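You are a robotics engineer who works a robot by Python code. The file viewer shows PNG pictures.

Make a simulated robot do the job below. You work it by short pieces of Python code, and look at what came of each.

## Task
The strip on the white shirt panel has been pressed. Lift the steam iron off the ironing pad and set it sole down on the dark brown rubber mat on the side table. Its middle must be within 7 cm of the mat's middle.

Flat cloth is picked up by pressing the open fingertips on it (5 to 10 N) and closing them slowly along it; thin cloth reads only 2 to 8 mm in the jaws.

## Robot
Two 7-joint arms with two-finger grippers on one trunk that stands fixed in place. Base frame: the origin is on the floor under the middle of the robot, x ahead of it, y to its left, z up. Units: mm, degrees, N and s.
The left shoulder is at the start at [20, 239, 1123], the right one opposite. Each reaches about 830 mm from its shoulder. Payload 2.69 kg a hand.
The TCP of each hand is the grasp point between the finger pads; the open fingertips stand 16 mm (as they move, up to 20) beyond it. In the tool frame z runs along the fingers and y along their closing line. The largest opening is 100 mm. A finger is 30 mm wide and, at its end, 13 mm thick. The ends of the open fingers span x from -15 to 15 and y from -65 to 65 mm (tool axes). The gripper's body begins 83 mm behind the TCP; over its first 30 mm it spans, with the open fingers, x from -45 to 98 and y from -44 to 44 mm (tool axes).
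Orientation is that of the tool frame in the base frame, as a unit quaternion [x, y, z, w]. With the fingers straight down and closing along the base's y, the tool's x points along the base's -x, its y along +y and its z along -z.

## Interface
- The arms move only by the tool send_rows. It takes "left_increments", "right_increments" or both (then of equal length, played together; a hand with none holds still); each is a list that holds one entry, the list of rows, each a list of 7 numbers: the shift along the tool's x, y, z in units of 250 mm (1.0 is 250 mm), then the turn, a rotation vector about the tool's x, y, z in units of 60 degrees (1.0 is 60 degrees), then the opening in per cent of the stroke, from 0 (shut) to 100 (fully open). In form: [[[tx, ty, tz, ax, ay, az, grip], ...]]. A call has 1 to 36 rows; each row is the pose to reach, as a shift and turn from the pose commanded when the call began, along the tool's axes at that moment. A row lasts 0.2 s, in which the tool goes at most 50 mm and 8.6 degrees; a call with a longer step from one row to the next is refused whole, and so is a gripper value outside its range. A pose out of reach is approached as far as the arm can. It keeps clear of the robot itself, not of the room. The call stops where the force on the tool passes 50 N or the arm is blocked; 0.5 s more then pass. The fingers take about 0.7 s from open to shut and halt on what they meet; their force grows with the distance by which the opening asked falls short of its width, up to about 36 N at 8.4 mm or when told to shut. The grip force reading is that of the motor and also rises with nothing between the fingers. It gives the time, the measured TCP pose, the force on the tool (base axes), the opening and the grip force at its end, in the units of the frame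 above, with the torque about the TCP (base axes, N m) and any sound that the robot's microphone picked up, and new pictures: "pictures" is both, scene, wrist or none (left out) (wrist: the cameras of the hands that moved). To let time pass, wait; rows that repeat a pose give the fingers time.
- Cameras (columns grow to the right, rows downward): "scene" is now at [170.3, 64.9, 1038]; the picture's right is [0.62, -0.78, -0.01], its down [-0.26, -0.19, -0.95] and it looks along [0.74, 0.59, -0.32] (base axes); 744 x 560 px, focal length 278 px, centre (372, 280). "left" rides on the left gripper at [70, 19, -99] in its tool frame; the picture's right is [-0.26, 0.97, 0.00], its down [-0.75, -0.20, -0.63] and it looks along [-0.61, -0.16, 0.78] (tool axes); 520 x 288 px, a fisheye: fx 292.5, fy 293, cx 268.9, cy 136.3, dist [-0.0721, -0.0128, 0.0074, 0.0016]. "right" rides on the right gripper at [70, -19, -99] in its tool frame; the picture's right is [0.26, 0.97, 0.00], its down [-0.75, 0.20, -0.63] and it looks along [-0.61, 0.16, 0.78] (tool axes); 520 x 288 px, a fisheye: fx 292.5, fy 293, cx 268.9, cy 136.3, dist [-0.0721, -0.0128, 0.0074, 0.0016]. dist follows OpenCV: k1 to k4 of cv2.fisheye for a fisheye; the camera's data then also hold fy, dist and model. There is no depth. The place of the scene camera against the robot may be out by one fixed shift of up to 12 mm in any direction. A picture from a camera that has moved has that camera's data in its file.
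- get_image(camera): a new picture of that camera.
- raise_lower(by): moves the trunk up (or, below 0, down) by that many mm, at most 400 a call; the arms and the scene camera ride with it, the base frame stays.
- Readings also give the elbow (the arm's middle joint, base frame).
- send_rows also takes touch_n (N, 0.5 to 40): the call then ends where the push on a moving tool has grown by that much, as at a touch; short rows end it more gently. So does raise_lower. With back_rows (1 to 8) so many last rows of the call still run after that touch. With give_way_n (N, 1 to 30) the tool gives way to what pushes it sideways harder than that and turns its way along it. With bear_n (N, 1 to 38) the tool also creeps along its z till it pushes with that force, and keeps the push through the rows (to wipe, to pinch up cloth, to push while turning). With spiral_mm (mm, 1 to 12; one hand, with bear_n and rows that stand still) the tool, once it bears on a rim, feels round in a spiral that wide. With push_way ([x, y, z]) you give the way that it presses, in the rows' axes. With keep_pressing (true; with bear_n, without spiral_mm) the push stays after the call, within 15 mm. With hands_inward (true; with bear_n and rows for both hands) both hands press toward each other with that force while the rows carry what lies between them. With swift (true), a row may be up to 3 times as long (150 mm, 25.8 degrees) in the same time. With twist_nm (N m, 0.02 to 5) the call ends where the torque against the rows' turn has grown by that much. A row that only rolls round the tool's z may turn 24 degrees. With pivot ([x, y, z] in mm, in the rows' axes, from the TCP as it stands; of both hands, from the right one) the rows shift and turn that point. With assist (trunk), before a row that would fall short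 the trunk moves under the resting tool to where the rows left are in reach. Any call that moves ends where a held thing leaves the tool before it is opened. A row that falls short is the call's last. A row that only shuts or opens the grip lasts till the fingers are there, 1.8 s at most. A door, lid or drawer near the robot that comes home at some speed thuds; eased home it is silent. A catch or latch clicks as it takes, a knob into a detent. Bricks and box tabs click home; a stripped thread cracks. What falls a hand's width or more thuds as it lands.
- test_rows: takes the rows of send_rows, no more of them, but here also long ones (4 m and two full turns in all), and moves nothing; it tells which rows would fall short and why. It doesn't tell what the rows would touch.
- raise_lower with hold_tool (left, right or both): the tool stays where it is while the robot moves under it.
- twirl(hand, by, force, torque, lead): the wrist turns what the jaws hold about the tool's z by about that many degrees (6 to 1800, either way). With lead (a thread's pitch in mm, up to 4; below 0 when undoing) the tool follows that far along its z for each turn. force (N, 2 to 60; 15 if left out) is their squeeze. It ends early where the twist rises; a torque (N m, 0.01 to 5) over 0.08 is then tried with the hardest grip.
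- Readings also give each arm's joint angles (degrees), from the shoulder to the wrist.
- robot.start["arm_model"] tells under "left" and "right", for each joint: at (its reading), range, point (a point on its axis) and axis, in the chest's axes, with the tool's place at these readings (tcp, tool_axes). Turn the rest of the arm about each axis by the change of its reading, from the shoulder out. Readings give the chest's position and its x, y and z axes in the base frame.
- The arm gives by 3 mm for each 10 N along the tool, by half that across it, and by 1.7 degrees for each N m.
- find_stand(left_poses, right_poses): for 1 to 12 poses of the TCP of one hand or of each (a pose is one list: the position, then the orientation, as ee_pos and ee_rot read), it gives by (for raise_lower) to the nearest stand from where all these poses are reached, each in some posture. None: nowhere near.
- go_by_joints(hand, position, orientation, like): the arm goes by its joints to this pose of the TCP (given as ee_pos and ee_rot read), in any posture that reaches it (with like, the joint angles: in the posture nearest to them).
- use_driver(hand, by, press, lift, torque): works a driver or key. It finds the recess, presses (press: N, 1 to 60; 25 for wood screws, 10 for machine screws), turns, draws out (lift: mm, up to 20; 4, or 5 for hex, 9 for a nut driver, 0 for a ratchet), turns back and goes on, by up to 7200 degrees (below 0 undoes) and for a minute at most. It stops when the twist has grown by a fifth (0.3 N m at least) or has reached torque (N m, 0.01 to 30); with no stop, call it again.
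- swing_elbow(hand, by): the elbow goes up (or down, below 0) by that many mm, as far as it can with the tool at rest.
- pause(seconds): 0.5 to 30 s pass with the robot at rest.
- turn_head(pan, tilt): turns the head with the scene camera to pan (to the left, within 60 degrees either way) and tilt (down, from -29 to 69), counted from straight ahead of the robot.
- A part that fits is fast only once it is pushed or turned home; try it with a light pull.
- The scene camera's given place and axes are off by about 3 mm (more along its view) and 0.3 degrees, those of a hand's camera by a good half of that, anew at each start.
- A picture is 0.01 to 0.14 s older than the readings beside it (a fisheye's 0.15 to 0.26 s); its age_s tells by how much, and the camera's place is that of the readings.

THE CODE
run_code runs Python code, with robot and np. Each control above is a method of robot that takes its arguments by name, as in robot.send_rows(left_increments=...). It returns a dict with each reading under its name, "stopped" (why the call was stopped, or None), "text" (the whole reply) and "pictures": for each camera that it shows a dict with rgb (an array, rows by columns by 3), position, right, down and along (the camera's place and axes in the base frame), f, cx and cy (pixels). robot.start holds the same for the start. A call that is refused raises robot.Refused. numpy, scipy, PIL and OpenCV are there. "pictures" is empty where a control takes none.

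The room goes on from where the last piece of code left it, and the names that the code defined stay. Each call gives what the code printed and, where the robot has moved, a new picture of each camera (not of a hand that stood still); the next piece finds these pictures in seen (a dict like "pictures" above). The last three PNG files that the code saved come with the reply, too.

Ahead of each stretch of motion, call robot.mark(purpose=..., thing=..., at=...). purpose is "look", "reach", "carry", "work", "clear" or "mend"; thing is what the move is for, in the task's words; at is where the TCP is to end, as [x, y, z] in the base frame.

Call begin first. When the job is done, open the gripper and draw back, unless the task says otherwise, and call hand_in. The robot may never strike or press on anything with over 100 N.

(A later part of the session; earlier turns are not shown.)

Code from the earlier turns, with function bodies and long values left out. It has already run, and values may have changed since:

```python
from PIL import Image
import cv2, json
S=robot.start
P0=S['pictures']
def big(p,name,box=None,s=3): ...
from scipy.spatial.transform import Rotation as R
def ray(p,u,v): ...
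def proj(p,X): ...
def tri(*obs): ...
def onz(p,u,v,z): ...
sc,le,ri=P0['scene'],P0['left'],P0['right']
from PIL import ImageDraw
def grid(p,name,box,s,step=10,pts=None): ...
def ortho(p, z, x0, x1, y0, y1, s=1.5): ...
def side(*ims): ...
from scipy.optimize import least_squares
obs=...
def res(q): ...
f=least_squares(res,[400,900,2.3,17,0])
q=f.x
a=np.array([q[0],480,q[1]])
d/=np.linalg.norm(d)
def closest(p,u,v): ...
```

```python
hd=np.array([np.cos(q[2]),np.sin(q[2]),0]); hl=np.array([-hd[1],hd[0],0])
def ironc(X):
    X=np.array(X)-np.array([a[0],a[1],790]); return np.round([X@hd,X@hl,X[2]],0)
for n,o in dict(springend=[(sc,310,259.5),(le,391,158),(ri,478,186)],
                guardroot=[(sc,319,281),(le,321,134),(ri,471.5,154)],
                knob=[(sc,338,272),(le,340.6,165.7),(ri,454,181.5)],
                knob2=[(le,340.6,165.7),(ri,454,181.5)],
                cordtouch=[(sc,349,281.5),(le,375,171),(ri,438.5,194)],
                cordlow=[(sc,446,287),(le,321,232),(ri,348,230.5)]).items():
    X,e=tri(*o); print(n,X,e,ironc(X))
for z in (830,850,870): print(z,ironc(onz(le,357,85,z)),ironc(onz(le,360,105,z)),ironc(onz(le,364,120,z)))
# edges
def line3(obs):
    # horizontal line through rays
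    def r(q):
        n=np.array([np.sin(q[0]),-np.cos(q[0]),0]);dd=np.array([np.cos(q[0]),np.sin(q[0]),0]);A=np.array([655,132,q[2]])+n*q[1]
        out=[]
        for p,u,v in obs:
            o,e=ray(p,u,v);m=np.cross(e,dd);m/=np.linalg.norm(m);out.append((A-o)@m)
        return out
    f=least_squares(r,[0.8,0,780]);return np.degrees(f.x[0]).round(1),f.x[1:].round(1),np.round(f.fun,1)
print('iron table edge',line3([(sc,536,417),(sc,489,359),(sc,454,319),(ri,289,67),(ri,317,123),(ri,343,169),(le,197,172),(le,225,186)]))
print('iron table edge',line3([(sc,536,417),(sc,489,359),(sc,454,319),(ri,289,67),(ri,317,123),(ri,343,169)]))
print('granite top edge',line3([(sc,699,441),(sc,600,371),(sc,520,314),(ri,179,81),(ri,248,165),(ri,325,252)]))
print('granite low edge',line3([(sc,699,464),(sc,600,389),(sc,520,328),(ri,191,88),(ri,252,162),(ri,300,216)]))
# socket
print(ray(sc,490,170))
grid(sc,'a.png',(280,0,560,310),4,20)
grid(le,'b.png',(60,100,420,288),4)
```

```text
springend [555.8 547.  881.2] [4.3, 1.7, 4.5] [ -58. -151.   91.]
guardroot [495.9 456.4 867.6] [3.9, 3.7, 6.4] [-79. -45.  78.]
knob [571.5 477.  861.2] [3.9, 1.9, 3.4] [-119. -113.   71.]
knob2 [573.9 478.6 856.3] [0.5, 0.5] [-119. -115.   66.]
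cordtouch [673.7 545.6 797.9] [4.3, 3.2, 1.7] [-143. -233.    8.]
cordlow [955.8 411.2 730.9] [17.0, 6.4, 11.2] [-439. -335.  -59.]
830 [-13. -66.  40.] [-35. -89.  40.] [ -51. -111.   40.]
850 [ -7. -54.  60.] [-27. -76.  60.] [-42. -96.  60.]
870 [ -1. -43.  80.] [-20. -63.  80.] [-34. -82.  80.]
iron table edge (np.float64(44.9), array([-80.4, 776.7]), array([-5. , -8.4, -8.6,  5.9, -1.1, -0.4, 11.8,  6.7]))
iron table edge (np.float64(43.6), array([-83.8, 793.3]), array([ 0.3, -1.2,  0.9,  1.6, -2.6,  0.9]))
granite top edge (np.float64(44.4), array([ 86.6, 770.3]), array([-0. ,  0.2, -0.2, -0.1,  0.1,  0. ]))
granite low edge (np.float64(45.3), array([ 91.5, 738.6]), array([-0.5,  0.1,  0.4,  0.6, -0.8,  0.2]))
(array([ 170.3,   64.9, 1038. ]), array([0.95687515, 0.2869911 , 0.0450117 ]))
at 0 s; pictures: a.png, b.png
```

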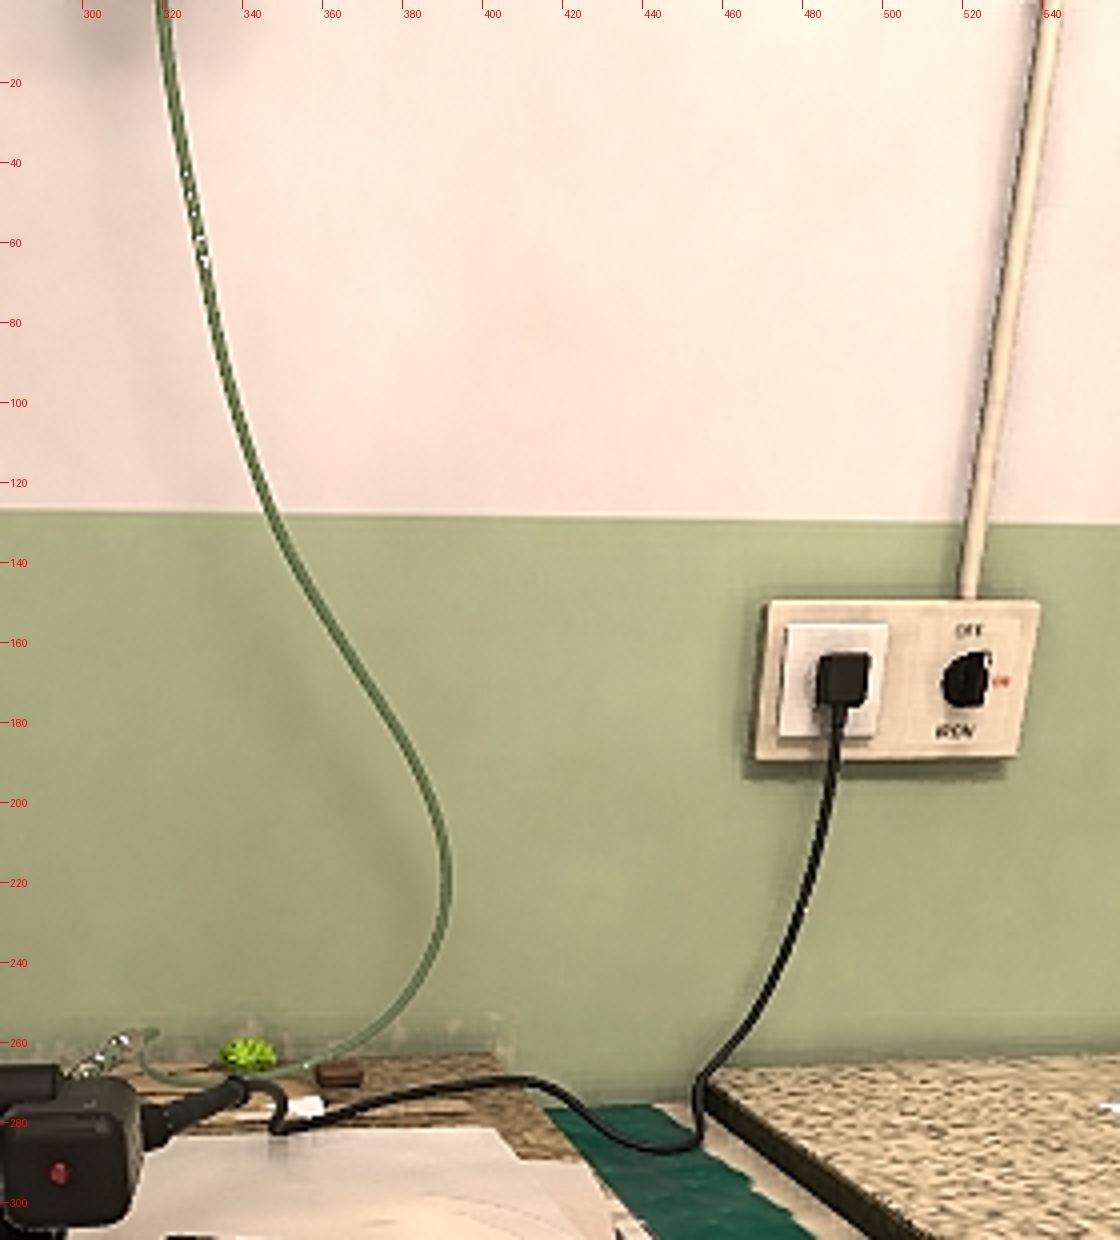

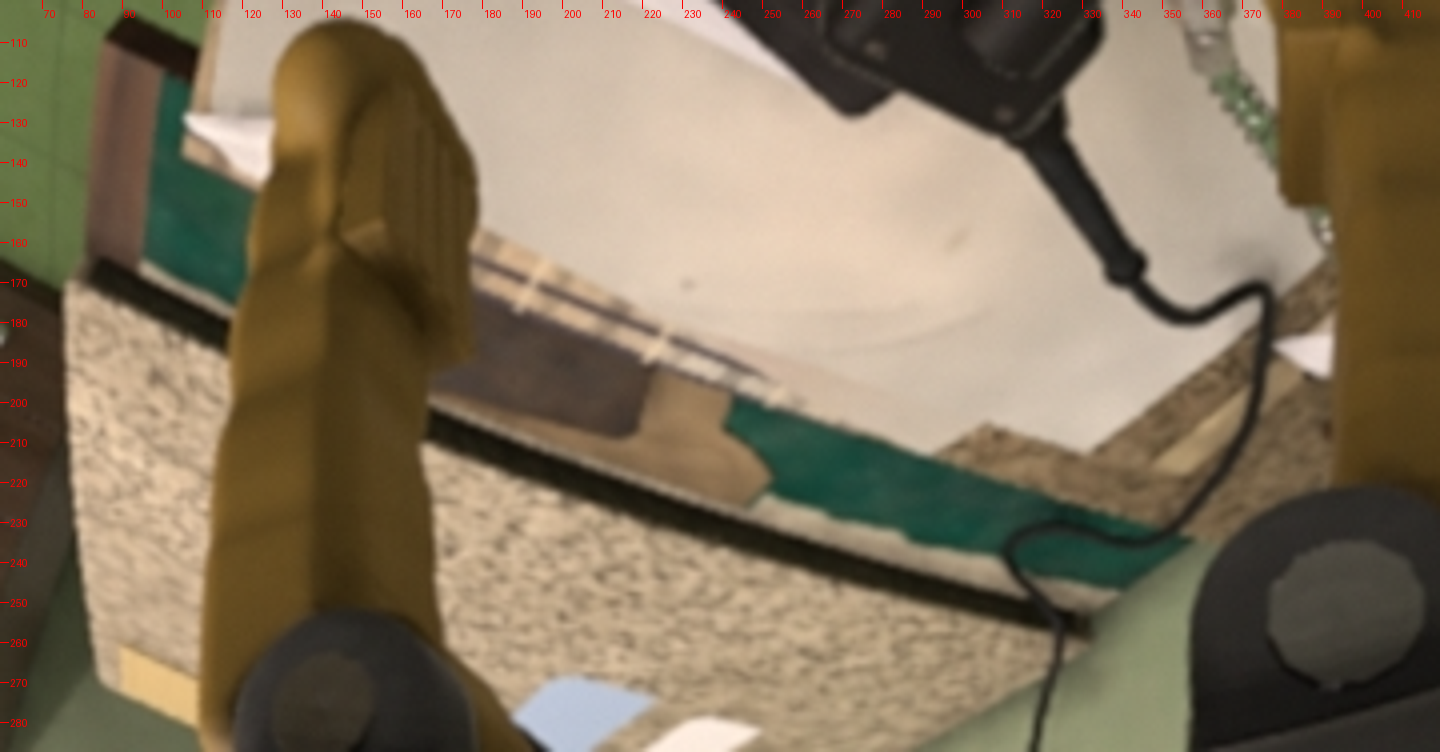

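```python
def toolR(yaw,pitch=0,roll=0):
    # tool x along heading yaw (the iron's nose), z down; pitch>0: wrist leans to the nose; roll>0: wrist leans to the iron's right
    y=np.radians(yaw); x=np.array([np.cos(y),np.sin(y),0]); z=np.array([0,0,-1.]); M=np.stack([x,np.cross(z,x),z],1)
    return R.from_matrix(M)*R.from_euler('x',roll,degrees=True)*R.from_euler('y',-pitch,degrees=True)
print(toolR(0,20,0).apply([0,0,-1]),toolR(0,0,20).apply([0,0,-1]))
G=np.array([383,505,897.]); Pm=np.array([668,146,850.])
for pitch,roll in [(0,0),(10,0),(20,0),(30,0),(10,10),(15,15),(20,10),(20,20)]:
    ps=[list(G)+list(toolR(135.5,pitch,roll).as_quat()),list(Pm)+list(toolR(225,pitch,roll).as_quat()),list(Pm+[0,0,110])+list(toolR(225,pitch,roll).as_quat())]
    r=robot.find_stand(left_poses=ps)
    w=Pm+toolR(225,pitch,roll).apply([0,0,-205])
    print(pitch,roll,np.linalg.norm(w-[20,239,1123]).round(),r['text'])
```

```text
[0.34202014 0.         0.93969262] [ 0.         -0.34202014  0.93969262]
0 0 658.0 by: None
10 0 638.0 by: None
20 0 620.0 by: None
30 0 606.0 by: None
10 10 610.0 by: None
15 15 588.0 by: 0.0
20 10 593.0 by: None
20 20 568.0 by: 0.0
at 0 s; pictures: scene
```

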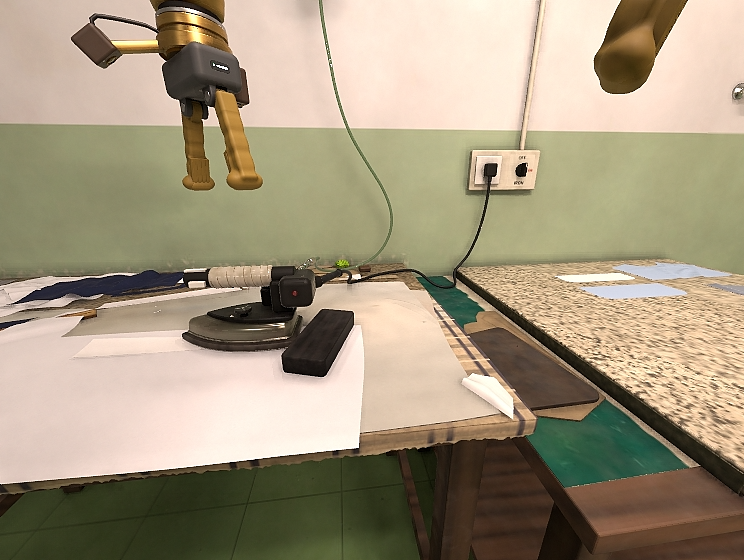

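```python
from scipy.spatial.transform import Slerp
cur=dict(p=np.array(S['left_ee_pos'],float),R=R.from_quat(S['left_ee_rot']))
def mkrows(poses,base=None):
    b=base or cur; out=[]
    for p,Rr,g in poses:
        t=b['R'].inv().apply(np.array(p,float)-b['p'])/250
        w=np.degrees((b['R'].inv()*Rr).as_rotvec())/60
        out.append([float(x) for x in (*t,*w,g)])
    return out
for pitch,roll in [(15,15),(15,20),(20,15),(20,20)]:
    Rg=toolR(135.5,pitch,roll);Rp=toolR(225,pitch,roll)
    poses=[(G+Rg.apply([0,0,-80]),Rg,80),(G,Rg,80),(G+[0,0,80],Rg,80),((G+Pm)/2+[0,0,110],toolR(180,pitch,roll),80),(Pm+[0,0,110],Rp,80),(Pm+[0,0,50],Rp,80),(Pm+[0,0,-10],Rp,80),(Pm+Rp.apply([0,0,-100]),Rp,80)]
    r=robot.test_rows(left_increments=[mkrows(poses)])
    print(pitch,roll,r['text'])
print(r.keys())
for z in (860,870,880): print(z,ironc(onz(le,308,60,z)),ironc(onz(sc,266,288,z)))
```

```text
15 15 every row is in reach
15 20 every row is in reach
20 15 left hand would fall short: row 5 (row 5: the arm would meet the robot's body; short by 19.0 mm and 4.0 degrees; another posture of the arm reaches the last pose; with assist the robot looks for a place from which the rows are in reach)
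20 20 left hand would fall short: row 5 (row 5: the arm would meet the robot's body; short by 26.0 mm and 5.0 degrees; another posture of the arm reaches the last pose; with assist the robot looks for a place from which the rows are in reach)
dict_keys(['stopped', 'text', 'left hand would fall short', 'pictures'])
860 [-8. 18. 70.] [ 16. -48.  70.]
870 [-5. 21. 80.] [  8. -19.  80.]
880 [-2. 25. 90.] [ 1. 10. 90.]
at 0 s; pictures: scene
```

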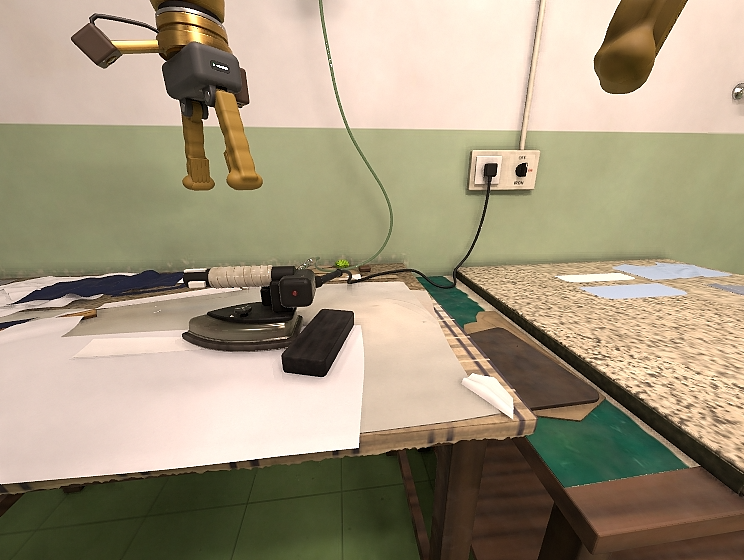

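```python
def test(pitch,roll,Pm,h=100,yaw=225):
    Rg=toolR(135.5,pitch,roll);Rp=toolR(yaw,pitch,roll)
    poses=[(G+Rg.apply([0,0,-80]),Rg,80),(G,Rg,80),(G+[0,0,60],Rg,80)]
    A=G+[0,0,70];B=Pm+[0,0,h]
    for s in np.linspace(0.1,1,10): poses.append((A+(B-A)*s,toolR(135.5+(yaw-135.5)*s,pitch,roll),80))
    poses+=[(Pm+[0,0,50],Rp,80),(Pm+[0,0,-10],Rp,80),(Pm+Rp.apply([0,0,-100]),Rp,80)]
    return robot.test_rows(left_increments=[mkrows(poses)])['text'][:150]
for pitch,roll in [(5,25),(10,20),(12,18),(15,15),(15,20)]:
    for off,h in [([0,0,0],110),([15,-15,0],120),([0,0,0],140)]:
        print(pitch,roll,off,h,test(pitch,roll,Pm+off,h))
```

```text
5 25 [0, 0, 0] 110 every row is in reach
5 25 [15, -15, 0] 120 every row is in reach
5 25 [0, 0, 0] 140 every row is in reach
10 20 [0, 0, 0] 110 every row is in reach
10 20 [15, -15, 0] 120 every row is in reach
10 20 [0, 0, 0] 140 every row is in reach
12 18 [0, 0, 0] 110 every row is in reach
12 18 [15, -15, 0] 120 every row is in reach
12 18 [0, 0, 0] 140 every row is in reach
15 15 [0, 0, 0] 110 every row is in reach
15 15 [15, -15, 0] 120 every row is in reach
15 15 [0, 0, 0] 140 every row is in reach
15 20 [0, 0, 0] 110 every row is in reach
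15 20 [15, -15, 0] 120 every row is in reach
15 20 [0, 0, 0] 140 every row is in reach
at 0 s; pictures: scene
```

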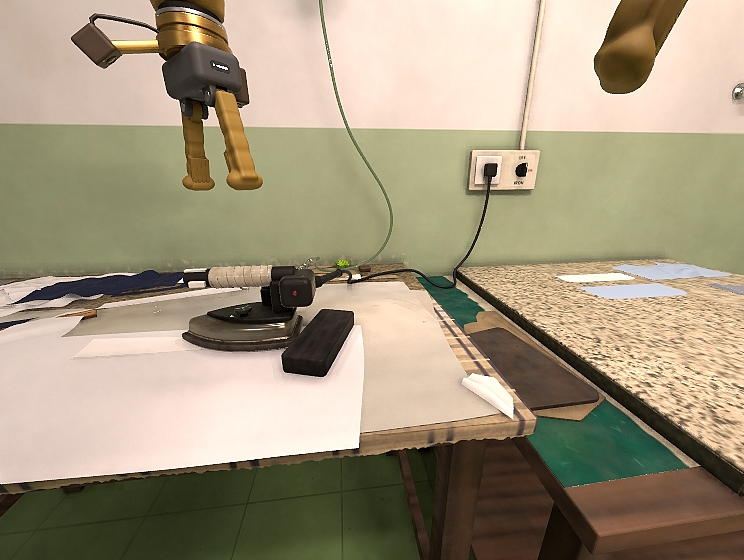

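```python
PITCH,ROLL=13,17
def ease(n):
    s=np.arange(1,n+1)/n; return 0.5-0.5*np.cos(np.pi*s)
def show(r):
    for k in ['stopped','time_s','left_ee_pos','left_ee_rot','left_ft_force','left_ft_torque','left_gripper_width','left_grip_force','left_joint angles','left_elbow','chest position']:
        print(k,r.get(k))
def go(poses,**kw):
    r=robot.send_rows(left_increments=[mkrows(poses)],**kw)
    if r['stopped'] is None: cur.update(p=np.array(poses[-1][0],float),R=poses[-1][1])
    else: cur.update(p=np.array(r['left_ee_pos'],float),R=R.from_quat(r['left_ee_rot']))
    print(r['text']); return r
Rg=toolR(135.5,PITCH,ROLL)
pre=G+Rg.apply([0,0,-75]); p0=cur['p'].copy(); sl=Slerp([0,1],R.concatenate([cur['R'],Rg]))
ctrl=G+Rg.apply([0,0,-135])
poses=[((1-s)**2*p0+2*s*(1-s)*ctrl+s*s*pre,sl(s),100-20*s) for s in ease(11)]
robot.mark(purpose='reach',thing='steam iron',at=[float(x) for x in G])
r=go(poses,pictures='both')
L1=r['pictures']['left']; S1=r['pictures']['scene']
grid(L1,'a.png',(0,0,520,288),3,20,pts=[a+d*t for t in (-8,35,86,125)])
```

```text
time_s: 3.6
left_ee_pos: [383.5, 533.1, 967.5]
left_ee_rot: [0.356, 0.915, -0.181, 0.048]
left_ft_force: [0.5, 0.7, -0.2]
left_ft_torque: [0.02, -0.03, 0.02]
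left_gripper_width: 80.6
left_grip_force: 0.1
left_joint angles: [154.0, 47.6, -19.6, 80.3, -14.0, -70.1, -75.6]
left_elbow: [135.9, 481.2, 1300.1]
right_ee_pos: [365.7, 11.4, 1091.6]
right_ee_rot: [-0.001, 1.0, -0.001, -0.002]
right_ft_force: [0.0, 0.8, -0.5]
right_ft_torque: [-0.02, 0.02, 0.01]
right_gripper_width: 100.0
right_grip_force: 0.0
right_joint angles: [129.0, 12.0, 78.9, 99.2, 126.6, 83.1, -98.8]
right_elbow: [272.7, -276.7, 1321.0]
left joints allow a turn about the tool's z of: [120.0, -290.0]
trunk travel left (down, up): [-350.0, 340.0]
chest position: [19.2, 0.1, 1123.0]
chest axes: [[0.9999, 0.0002, -0.0171], [-0.0002, 1.0, 0.0], [0.0171, 0.0, 0.9999]]
head pan, tilt: [38.3, 17.8]
at 4 s; pictures: scene, left, a.png
```

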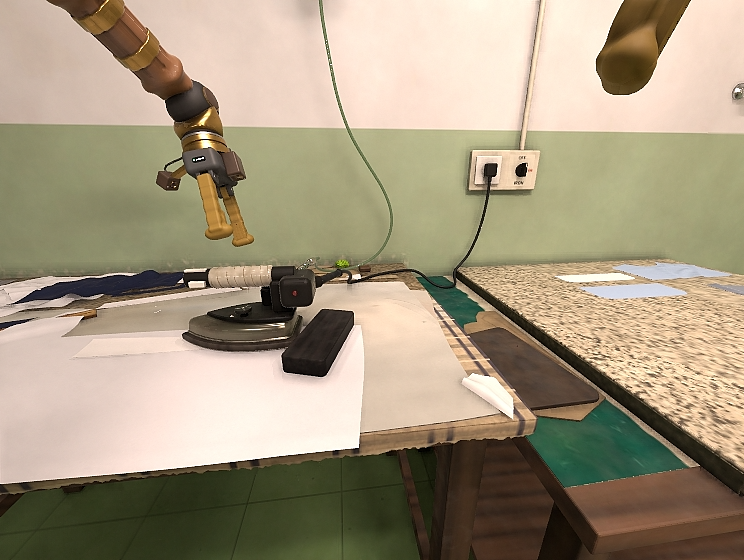

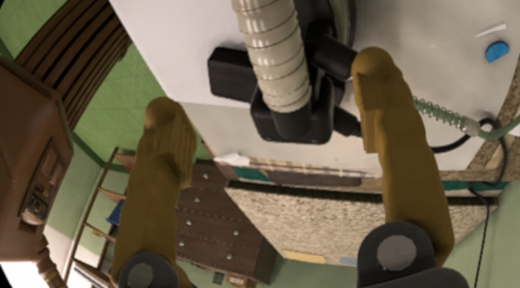

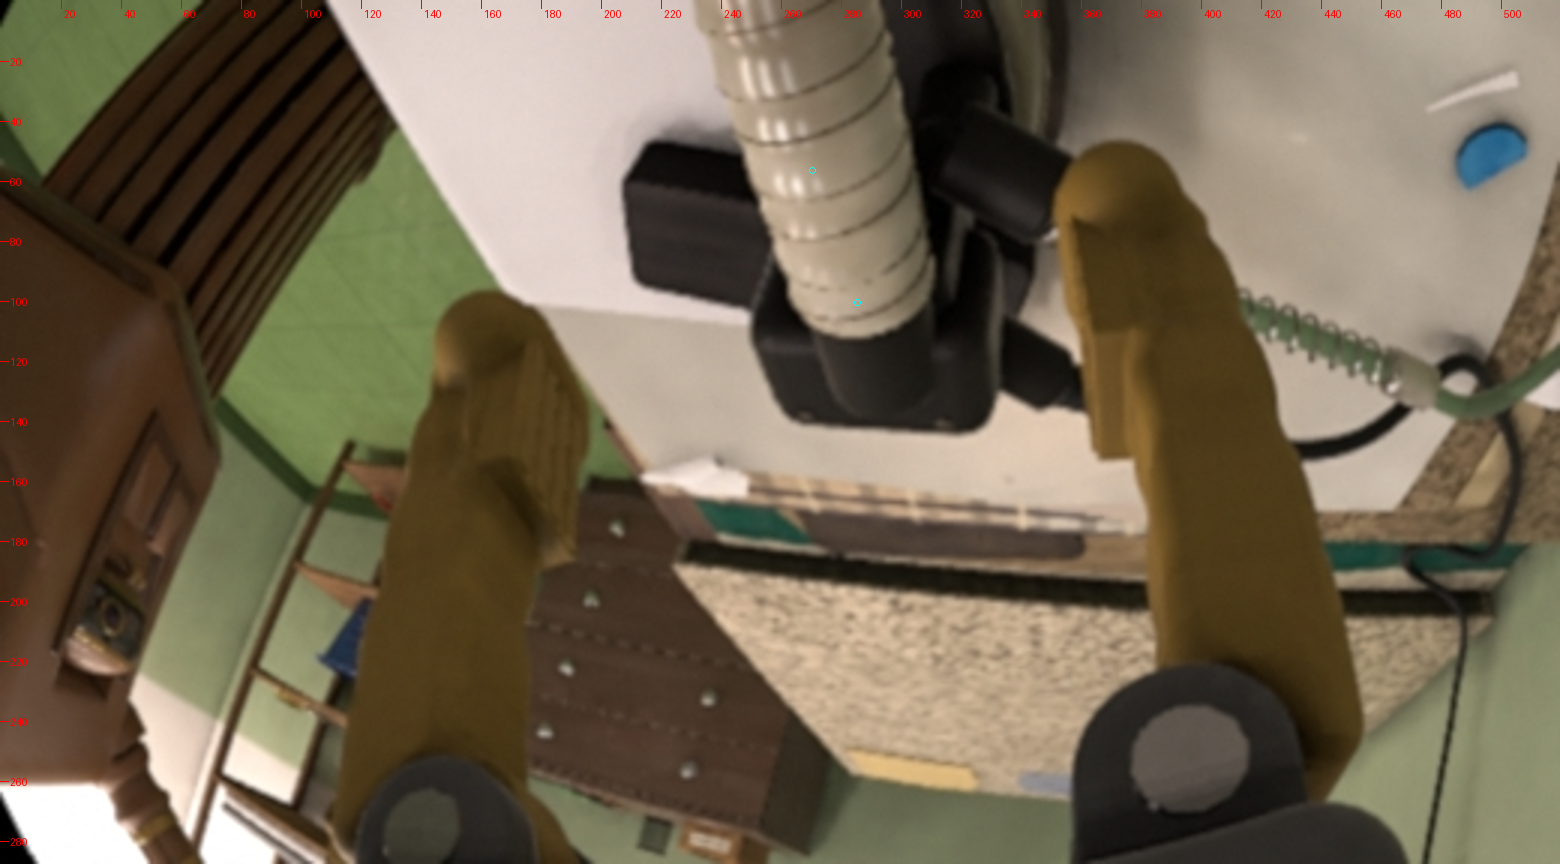

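```python
obs+= [(L1,232,3),(L1,244,40),(L1,258,84),(L1,294,5),(L1,303,42),(L1,310.5,84)]
def res2(x): return res(list(x)+[0])
f=least_squares(res,q);print(f.x,np.degrees(f.x[2]),np.round(f.fun,1))
f2=least_squares(res2,q[:4]);print(f2.x,np.degrees(f2.x[2]),np.round(f2.fun,1))
X,e=tri((le,357,92),(L1,352,69));print('valve end',X,e,ironc(X))
X,e=tri((le,391,158),(L1,470,126),(ri,478,186),(sc,310,259.5));print('spring end',X,e,ironc(X))
for z in (850,860,870,880): print(z,ironc(onz(L1,322,40,z)),ironc(onz(L1,355,53,z)),ironc(onz(L1,415,103,z)), ironc(onz(le,370,126,z)))
b=np.clip((L1['rgb']/255.)**0.5*255,0,255).astype(np.uint8); grid(dict(L1,rgb=b),'a.png',(230,0,420,160),6)
b=np.clip((le['rgb']/255.)**0.5*255,0,255).astype(np.uint8); grid(dict(le,rgb=b),'b.png',(250,0,420,170),6)
b=np.clip((sc['rgb']/255.)**0.5*255,0,255).astype(np.uint8); grid(dict(sc,rgb=b),'c.png',(170,250,370,370),7)
```

```text
[4.10712753e+02 8.97298249e+02 2.33846415e+00 1.72413876e+01
 8.38085279e-03] 133.98412643530162 [ 1.6  1.4  1.  -2.  -1.1 -0.3  1.8  2.1  1.  -0.1 -1.5 -3.6 -2.1 -1.4
 -0.4  0.8  1.5  1.2]
[410.53108149 897.66832976   2.33570234  17.24904787] 133.82588621433746 [ 1.9  1.4  0.7 -2.3 -1.1 -0.   1.8  2.1  1.  -0.1 -1.5 -3.5 -1.9 -1.4
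 -0.6  0.7  1.5  1.4]
valve end [447.8 509.6 866.5] [2.0, 2.0] [ -8. -49.  76.]
spring end [560.2 552.7 877.6] [2.9, 3.4, 4.4, 6.1] [ -57. -159.   88.]
850 [ 11. -25.  60.] [ -2. -50.  60.] [ -59. -107.   60.] [ -45. -110.   60.]
860 [ 18. -27.  70.] [  5. -51.  70.] [ -48. -105.   70.] [ -41. -103.   70.]
870 [ 25. -29.  80.] [ 13. -52.  80.] [ -37. -102.   80.] [-37. -95.  80.]
880 [ 32. -31.  90.] [ 21. -52.  90.] [ -27. -100.   90.] [-33. -87.  90.]
at 4 s; pictures: a.png, b.png, c.png
```

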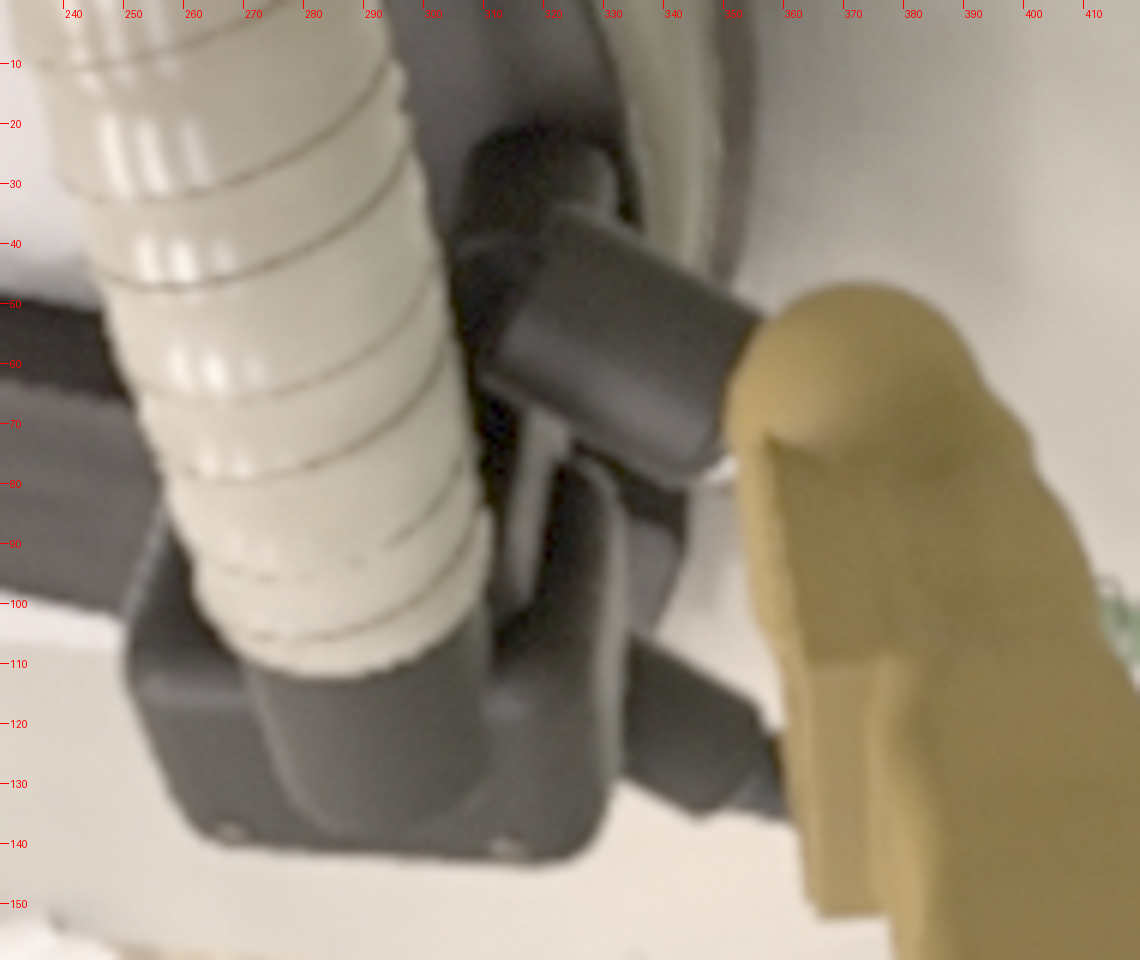

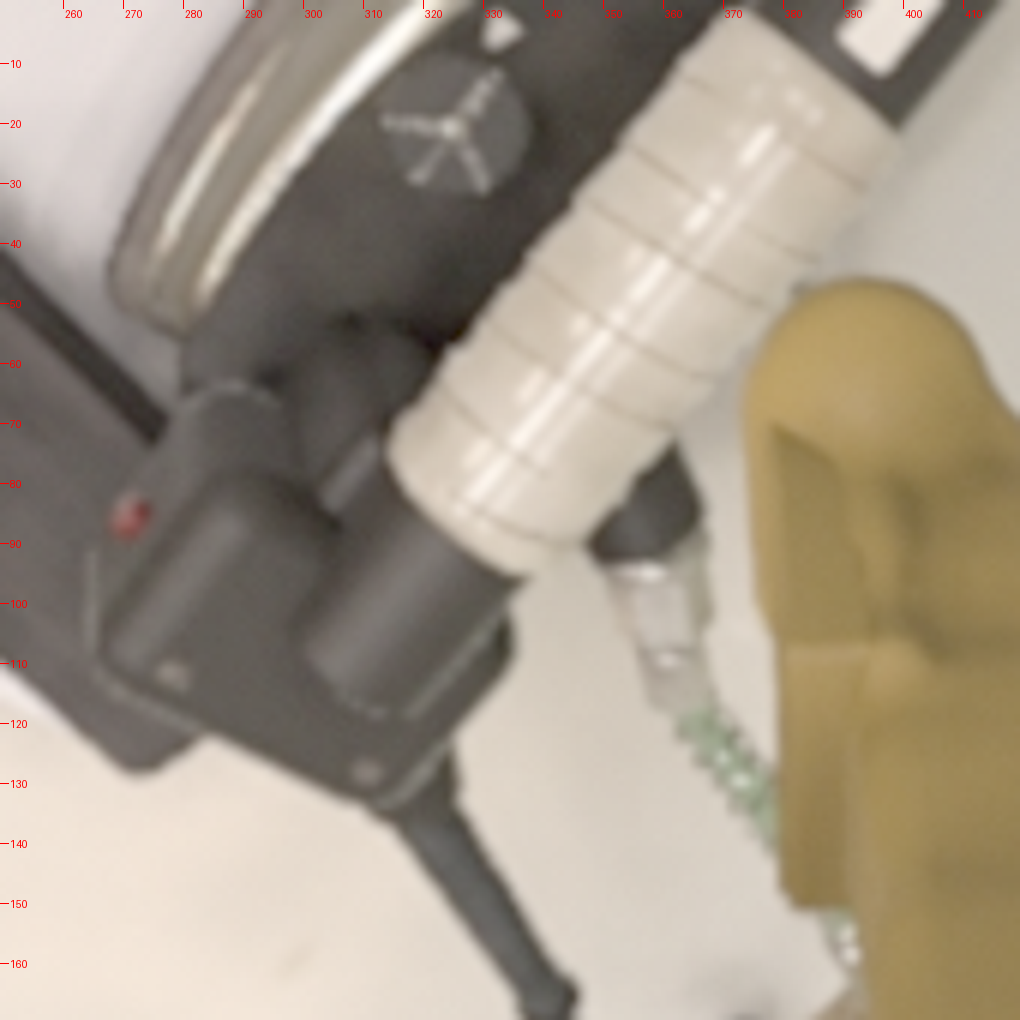

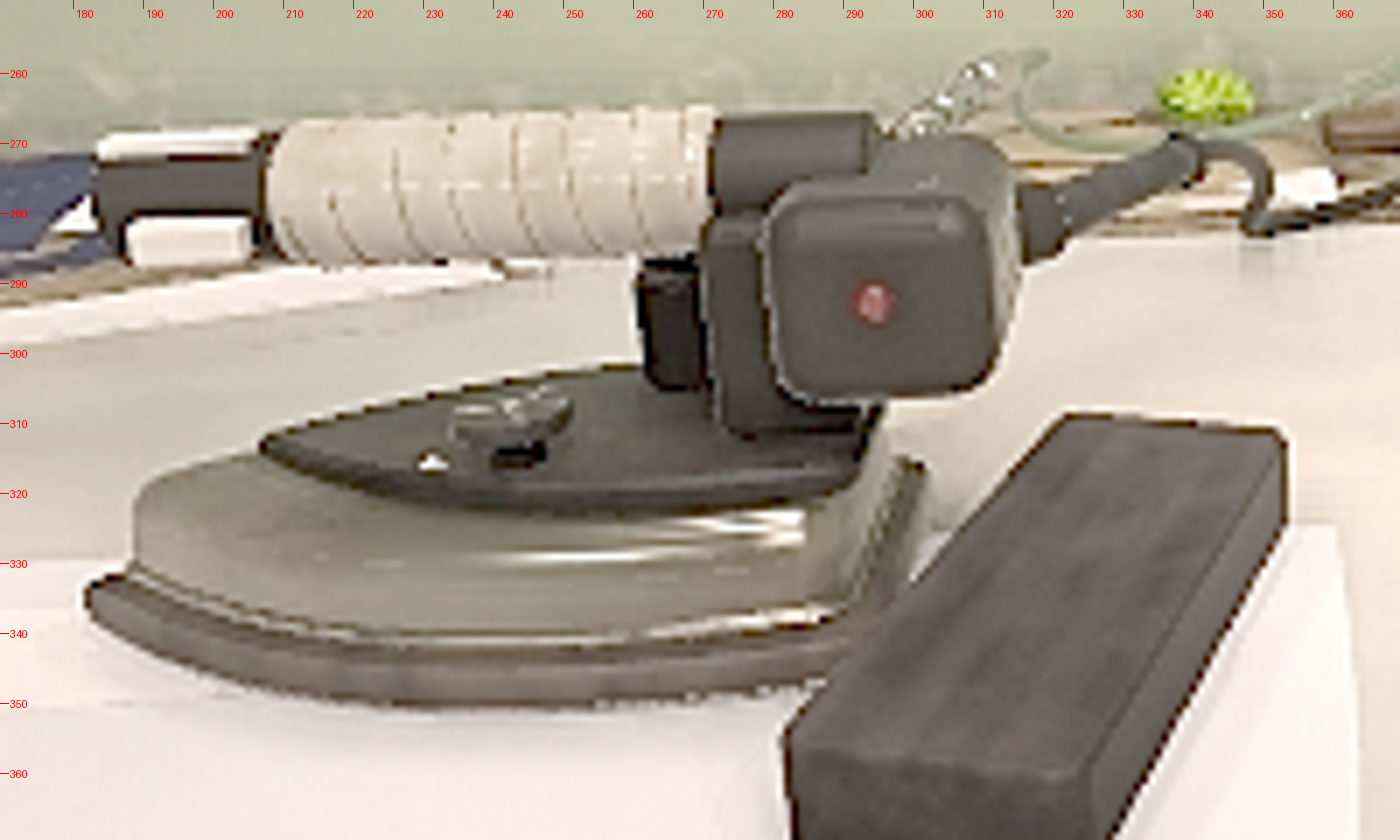

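```python
YAW0=134.5
h0=np.array([np.cos(np.radians(YAW0)),np.sin(np.radians(YAW0)),0])
H=np.array([409.6,480,898.])+h0*37.5
Rg2=toolR(YAW0,PITCH,ROLL); G=H+Rg2.apply([0,0,2.5]); print(G)
p0=cur['p'].copy(); sl=Slerp([0,1],R.concatenate([cur['R'],Rg2]))
poses=[(p0+(G-p0)*s,sl(s),80-18*s) for s in ease(8)]
robot.mark(purpose='reach',thing='steam iron',at=[float(x) for x in G])
r=go(poses,pictures='none')
if r['stopped'] is None and np.linalg.norm(r['left_ft_force'])<4:
    r=go([(G,Rg2,g) for g in (48,36,24,0,0)],pictures='both')
    L2=r['pictures']['left']; S2=r['pictures']['scene']; RG=r
    grid(S2,'a.png',(150,180,380,380),5)
```

```text
[383.20210446 505.84659125 895.67051318]
time_s: 5.6
left_ee_pos: [382.4, 507.8, 895.0]
left_ee_rot: [0.362, 0.914, -0.179, 0.048]
left_ft_force: [0.4, -0.5, -0.2]
left_ft_torque: [-0.02, 0.01, 0.0]
left_gripper_width: 62.5
left_grip_force: 0.0
left_joint angles: [146.9, 49.8, -16.7, 86.7, -14.7, -58.2, -75.9]
left_elbow: [154.4, 489.8, 1278.8]
right_ee_pos: [365.8, 11.5, 1091.6]
right_ee_rot: [-0.001, 1.0, -0.001, -0.002]
right_ft_force: [-0.4, -0.4, -0.7]
right_ft_torque: [0.02, 0.02, 0.02]
right_gripper_width: 100.0
right_grip_force: 0.1
right_joint angles: [129.0, 12.0, 78.9, 99.2, 126.5, 83.1, -98.8]
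right_elbow: [272.7, -276.7, 1321.0]
left joints allow a turn about the tool's z of: [120.0, -300.0]
trunk travel left (down, up): [-350.0, 340.0]
chest position: [19.3, 0.3, 1123.0]
chest axes: [[0.9999, 0.0001, -0.0173], [-0.0001, 1.0, -0.0002], [0.0173, 0.0002, 0.9999]]
head pan, tilt: [38.3, 17.8]
time_s: 7.5
left_ee_pos: [382.1, 506.1, 893.4]
left_ee_rot: [0.364, 0.913, -0.18, 0.043]
left_ft_force: [2.3, 2.7, 0.9]
left_mean force: [0.81, 0.74, -0.37]
left_ft_torque: [0.05, -0.01, 0.02]
left_gripper_width: 25.8
left_grip_force: 34.3
left_joint angles: [146.4, 49.6, -16.4, 86.5, -14.9, -58.5, -76.0]
left_elbow: [154.8, 487.7, 1275.1]
right_ee_pos: [366.0, 11.9, 1091.5]
right_ee_rot: [-0.001, 1.0, -0.001, -0.002]
right_ft_force: [-0.4, -0.4, -0.3]
right_mean force: [-0.11, 0.09, 0.27]
right_ft_torque: [0.02, -0.03, 0.01]
right_gripper_width: 100.0
right_grip_force: 0.0
right_joint angles: [129.0, 12.0, 78.9, 99.2, 126.6, 83.1, -98.8]
right_elbow: [272.7, -276.7, 1321.0]
left joints allow a turn about the tool's z of: [120.0, -300.0]
trunk travel left (down, up): [-350.0, 340.0]
chest position: [19.4, 0.2, 1123.2]
chest axes: [[0.9998, 0.0001, -0.0176], [-0.0001, 1.0, -0.0006], [0.0176, 0.0006, 0.9998]]
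head pan, tilt: [38.3, 17.8]
at 8 s; pictures: scene, left, a.png
```

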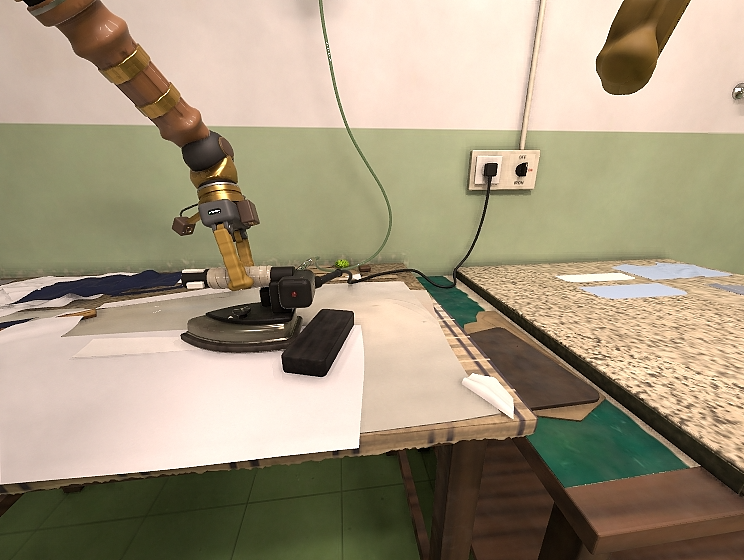

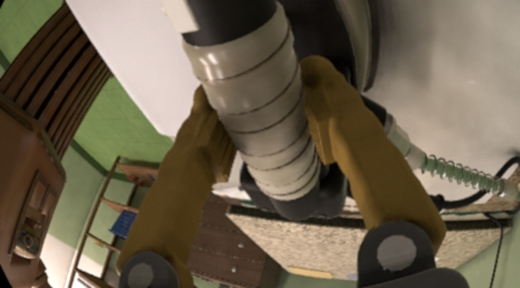

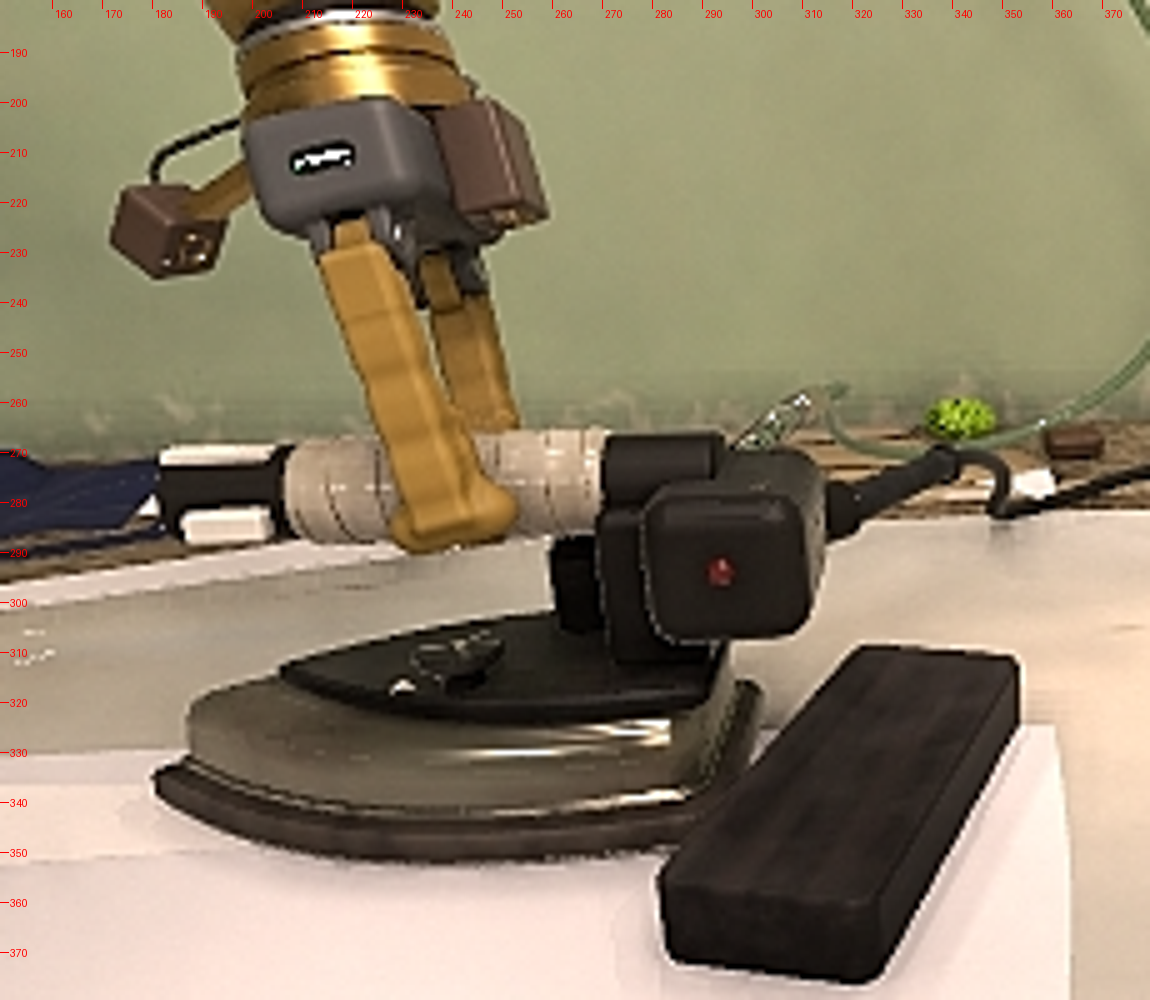

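```python
robot.mark(purpose='carry',thing='steam iron',at=[668,146,848])
p0=cur['p'].copy()
poses=[(p0+np.array([0,0,45])*s,Rg2,0) for s in ease(8)]
r=go(poses,pictures='both')
L3=r['pictures']['left']; S3=r['pictures']['scene']; R3=r
grid(S3,'a.png',(150,180,380,380),5)
F=np.array(r['left_ft_force']);T=np.array(r['left_ft_torque'])
print('com offset xy',np.array([T[1],-T[0]])/-F[2]*1000)
```

```text
time_s: 10.2
left_ee_pos: [381.3, 507.2, 940.7]
left_ee_rot: [0.364, 0.913, -0.181, 0.043]
left_ft_force: [0.1, -1.4, -20.6]
left_ft_torque: [0.16, 0.24, 0.0]
left_gripper_width: 25.8
left_grip_force: 34.5
left_joint angles: [153.3, 46.8, -19.2, 87.4, -14.5, -63.3, -74.4]
left_elbow: [143.1, 479.1, 1301.4]
right_ee_pos: [364.6, 13.4, 1091.3]
right_ee_rot: [-0.001, 1.0, -0.001, -0.002]
right_ft_force: [0.0, -0.5, 1.3]
right_ft_torque: [-0.02, 0.03, -0.02]
right_gripper_width: 100.0
right_grip_force: 0.0
right_joint angles: [129.0, 12.0, 78.9, 99.3, 126.6, 83.1, -98.8]
right_elbow: [272.7, -276.7, 1321.0]
left joints allow a turn about the tool's z of: [120.0, -300.0]
trunk travel left (down, up): [-350.0, 340.0]
chest position: [21.5, 1.4, 1124.3]
chest axes: [[0.9998, 0.0, -0.0183], [-0.0001, 1.0, -0.0014], [0.0183, 0.0014, 0.9998]]
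head pan, tilt: [38.3, 17.8]
com offset xy [11.65048544 -7.76699029]
at 10 s; pictures: scene, left, a.png
```

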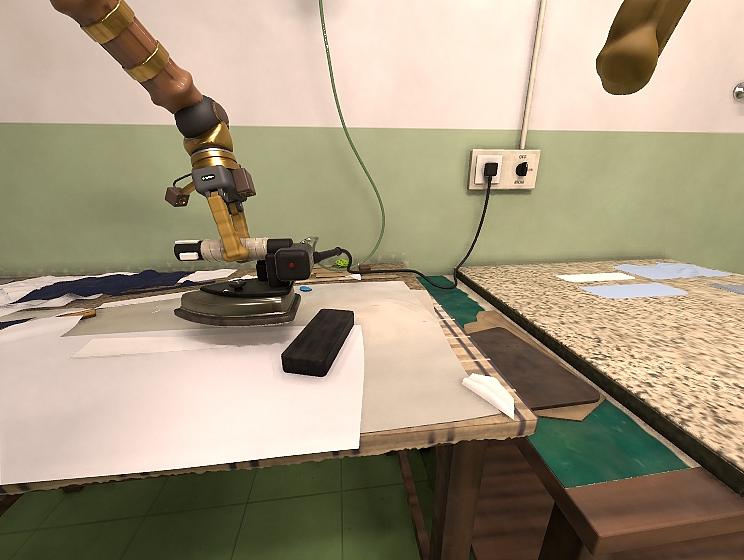

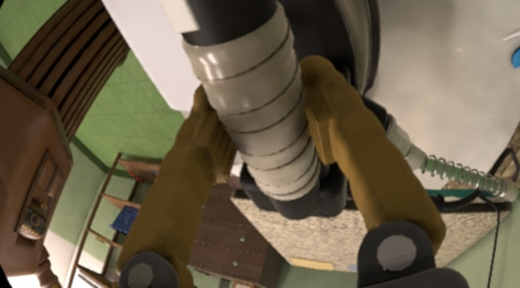

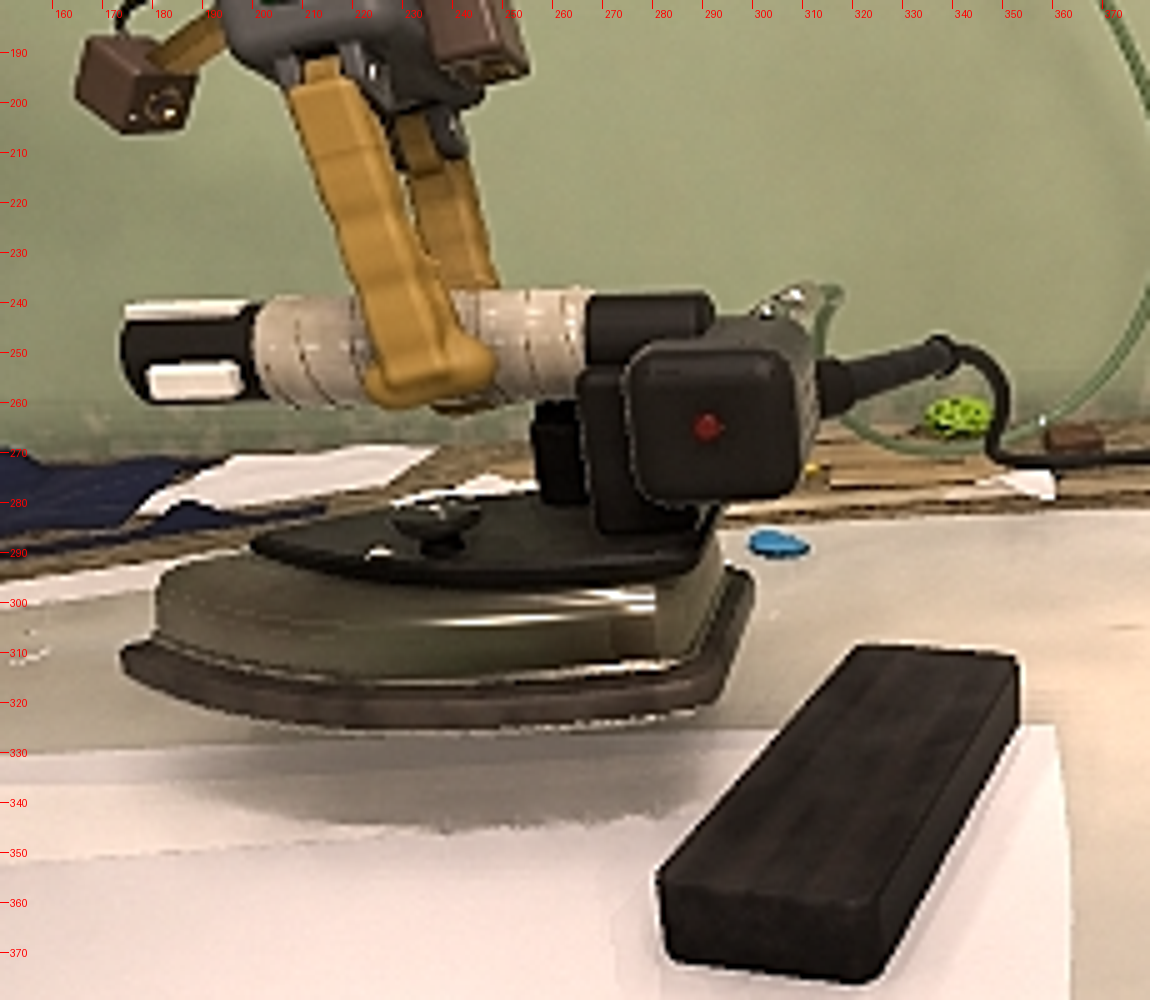

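```python
hl0=np.array([-h0[1],h0[0],0])
def rel(X,O=H): X=np.array(X)-O; return np.round([X@h0,X@hl0],0)
for z in (788,793):
  print(z,'left side',[rel(onz(sc,u,v,z)) for u,v in [(183,338),(200,346),(220,350),(240,351),(260,350.5),(280,349)]])
print('right side',[rel(onz(L1,u,v,800)) for u,v in [(355,2),(355,20),(353,38),(350,48)]])
print('left(le)',[rel(onz(le,u,v,797)) for u,v in [(288,2),(277,20),(270,35),(268,47)]])
print('left(ri)',[rel(onz(ri,u,v,792)) for u,v in [(518,75),(503,71.5),(485,77),(470,86)]])
print('heel',[rel(onz(ri,u,v,795)) for u,v in [(466,95),(466,110),(468,124)]],rel(onz(sc,302,317,802)))
g2=cv2.cvtColor(L2['rgb'],cv2.COLOR_RGB2GRAY).astype(np.float32);g3=cv2.cvtColor(L3['rgb'],cv2.COLOR_RGB2GRAY).astype(np.float32)
def shift(A,B,box):
    x0,y0,x1,y1=box; t=A[y0:y1,x0:x1]; m=cv2.matchTemplate(B[max(y0-8,0):y1+8,x0-8:x1+8],t,cv2.TM_CCOEFF_NORMED);_,mx,_,l=cv2.minMaxLoc(m);return l[0]-8,l[1]-min(8,y0),round(mx,2)
print(shift(g2,g3,(190,20,290,100)),shift(g2,g3,(250,150,315,205)),shift(g2,g3,(425,150,480,190)))
# mat outline from the right hand's first picture
mo=[(289,93),(295,98),(313,125),(330,153),(331,161),(315,172),(298,183),(292,183),(262,157),(234,130),(233,123),(260,107)]
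M=np.array([onz(ri,u,v,743) for u,v in mo]);c45=np.array([np.cos(np.radians(45)),np.sin(np.radians(45)),0]);n45=np.array([c45[1],-c45[0],0])
print(np.round(np.c_[(M-[655,132,0])@c45,(M-[655,132,0])@n45]))
mm=cv2.moments(M[:,:2].astype(np.float32));print(mm['m10']/mm['m00'],mm['m01']/mm['m00'])
```

```text
788 left side [array([122.,  -5.]), array([79., 26.]), array([41., 43.]), array([ 7., 50.]), array([-25.,  53.]), array([-56.,  52.])]
793 left side [array([116.,   4.]), array([74., 35.]), array([37., 52.]), array([ 3., 59.]), array([-28.,  61.]), array([-59.,  61.])]
right side [array([-16., -51.]), array([-36., -49.]), array([-58., -46.]), array([-70., -42.])]
left(le) [array([-11.,  62.]), array([-39.,  61.]), array([-60.,  58.]), array([-76.,  51.])]
left(ri) [array([91., 24.]), array([36., 54.]), array([-22.,  63.]), array([-66.,  59.])]
heel [array([-81.,  45.]), array([-84.,   8.]), array([-81., -33.])] [-82. -34.]
(0, 0, 1.0) (0, 0, 0.98) (0, 0, 0.81)
[[-105.  -57.]
 [ -90.  -61.]
 [ -19.  -64.]
 [  66.  -65.]
 [  89.  -59.]
 [ 102.  -14.]
 [ 116.   34.]
 [ 109.   46.]
 [   4.   64.]
 [ -85.   75.]
 [-100.   67.]
 [-105.    3.]]
653.2903026887337 129.143823643162
at 10 s; pictures: none, as the robot has not moved
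```

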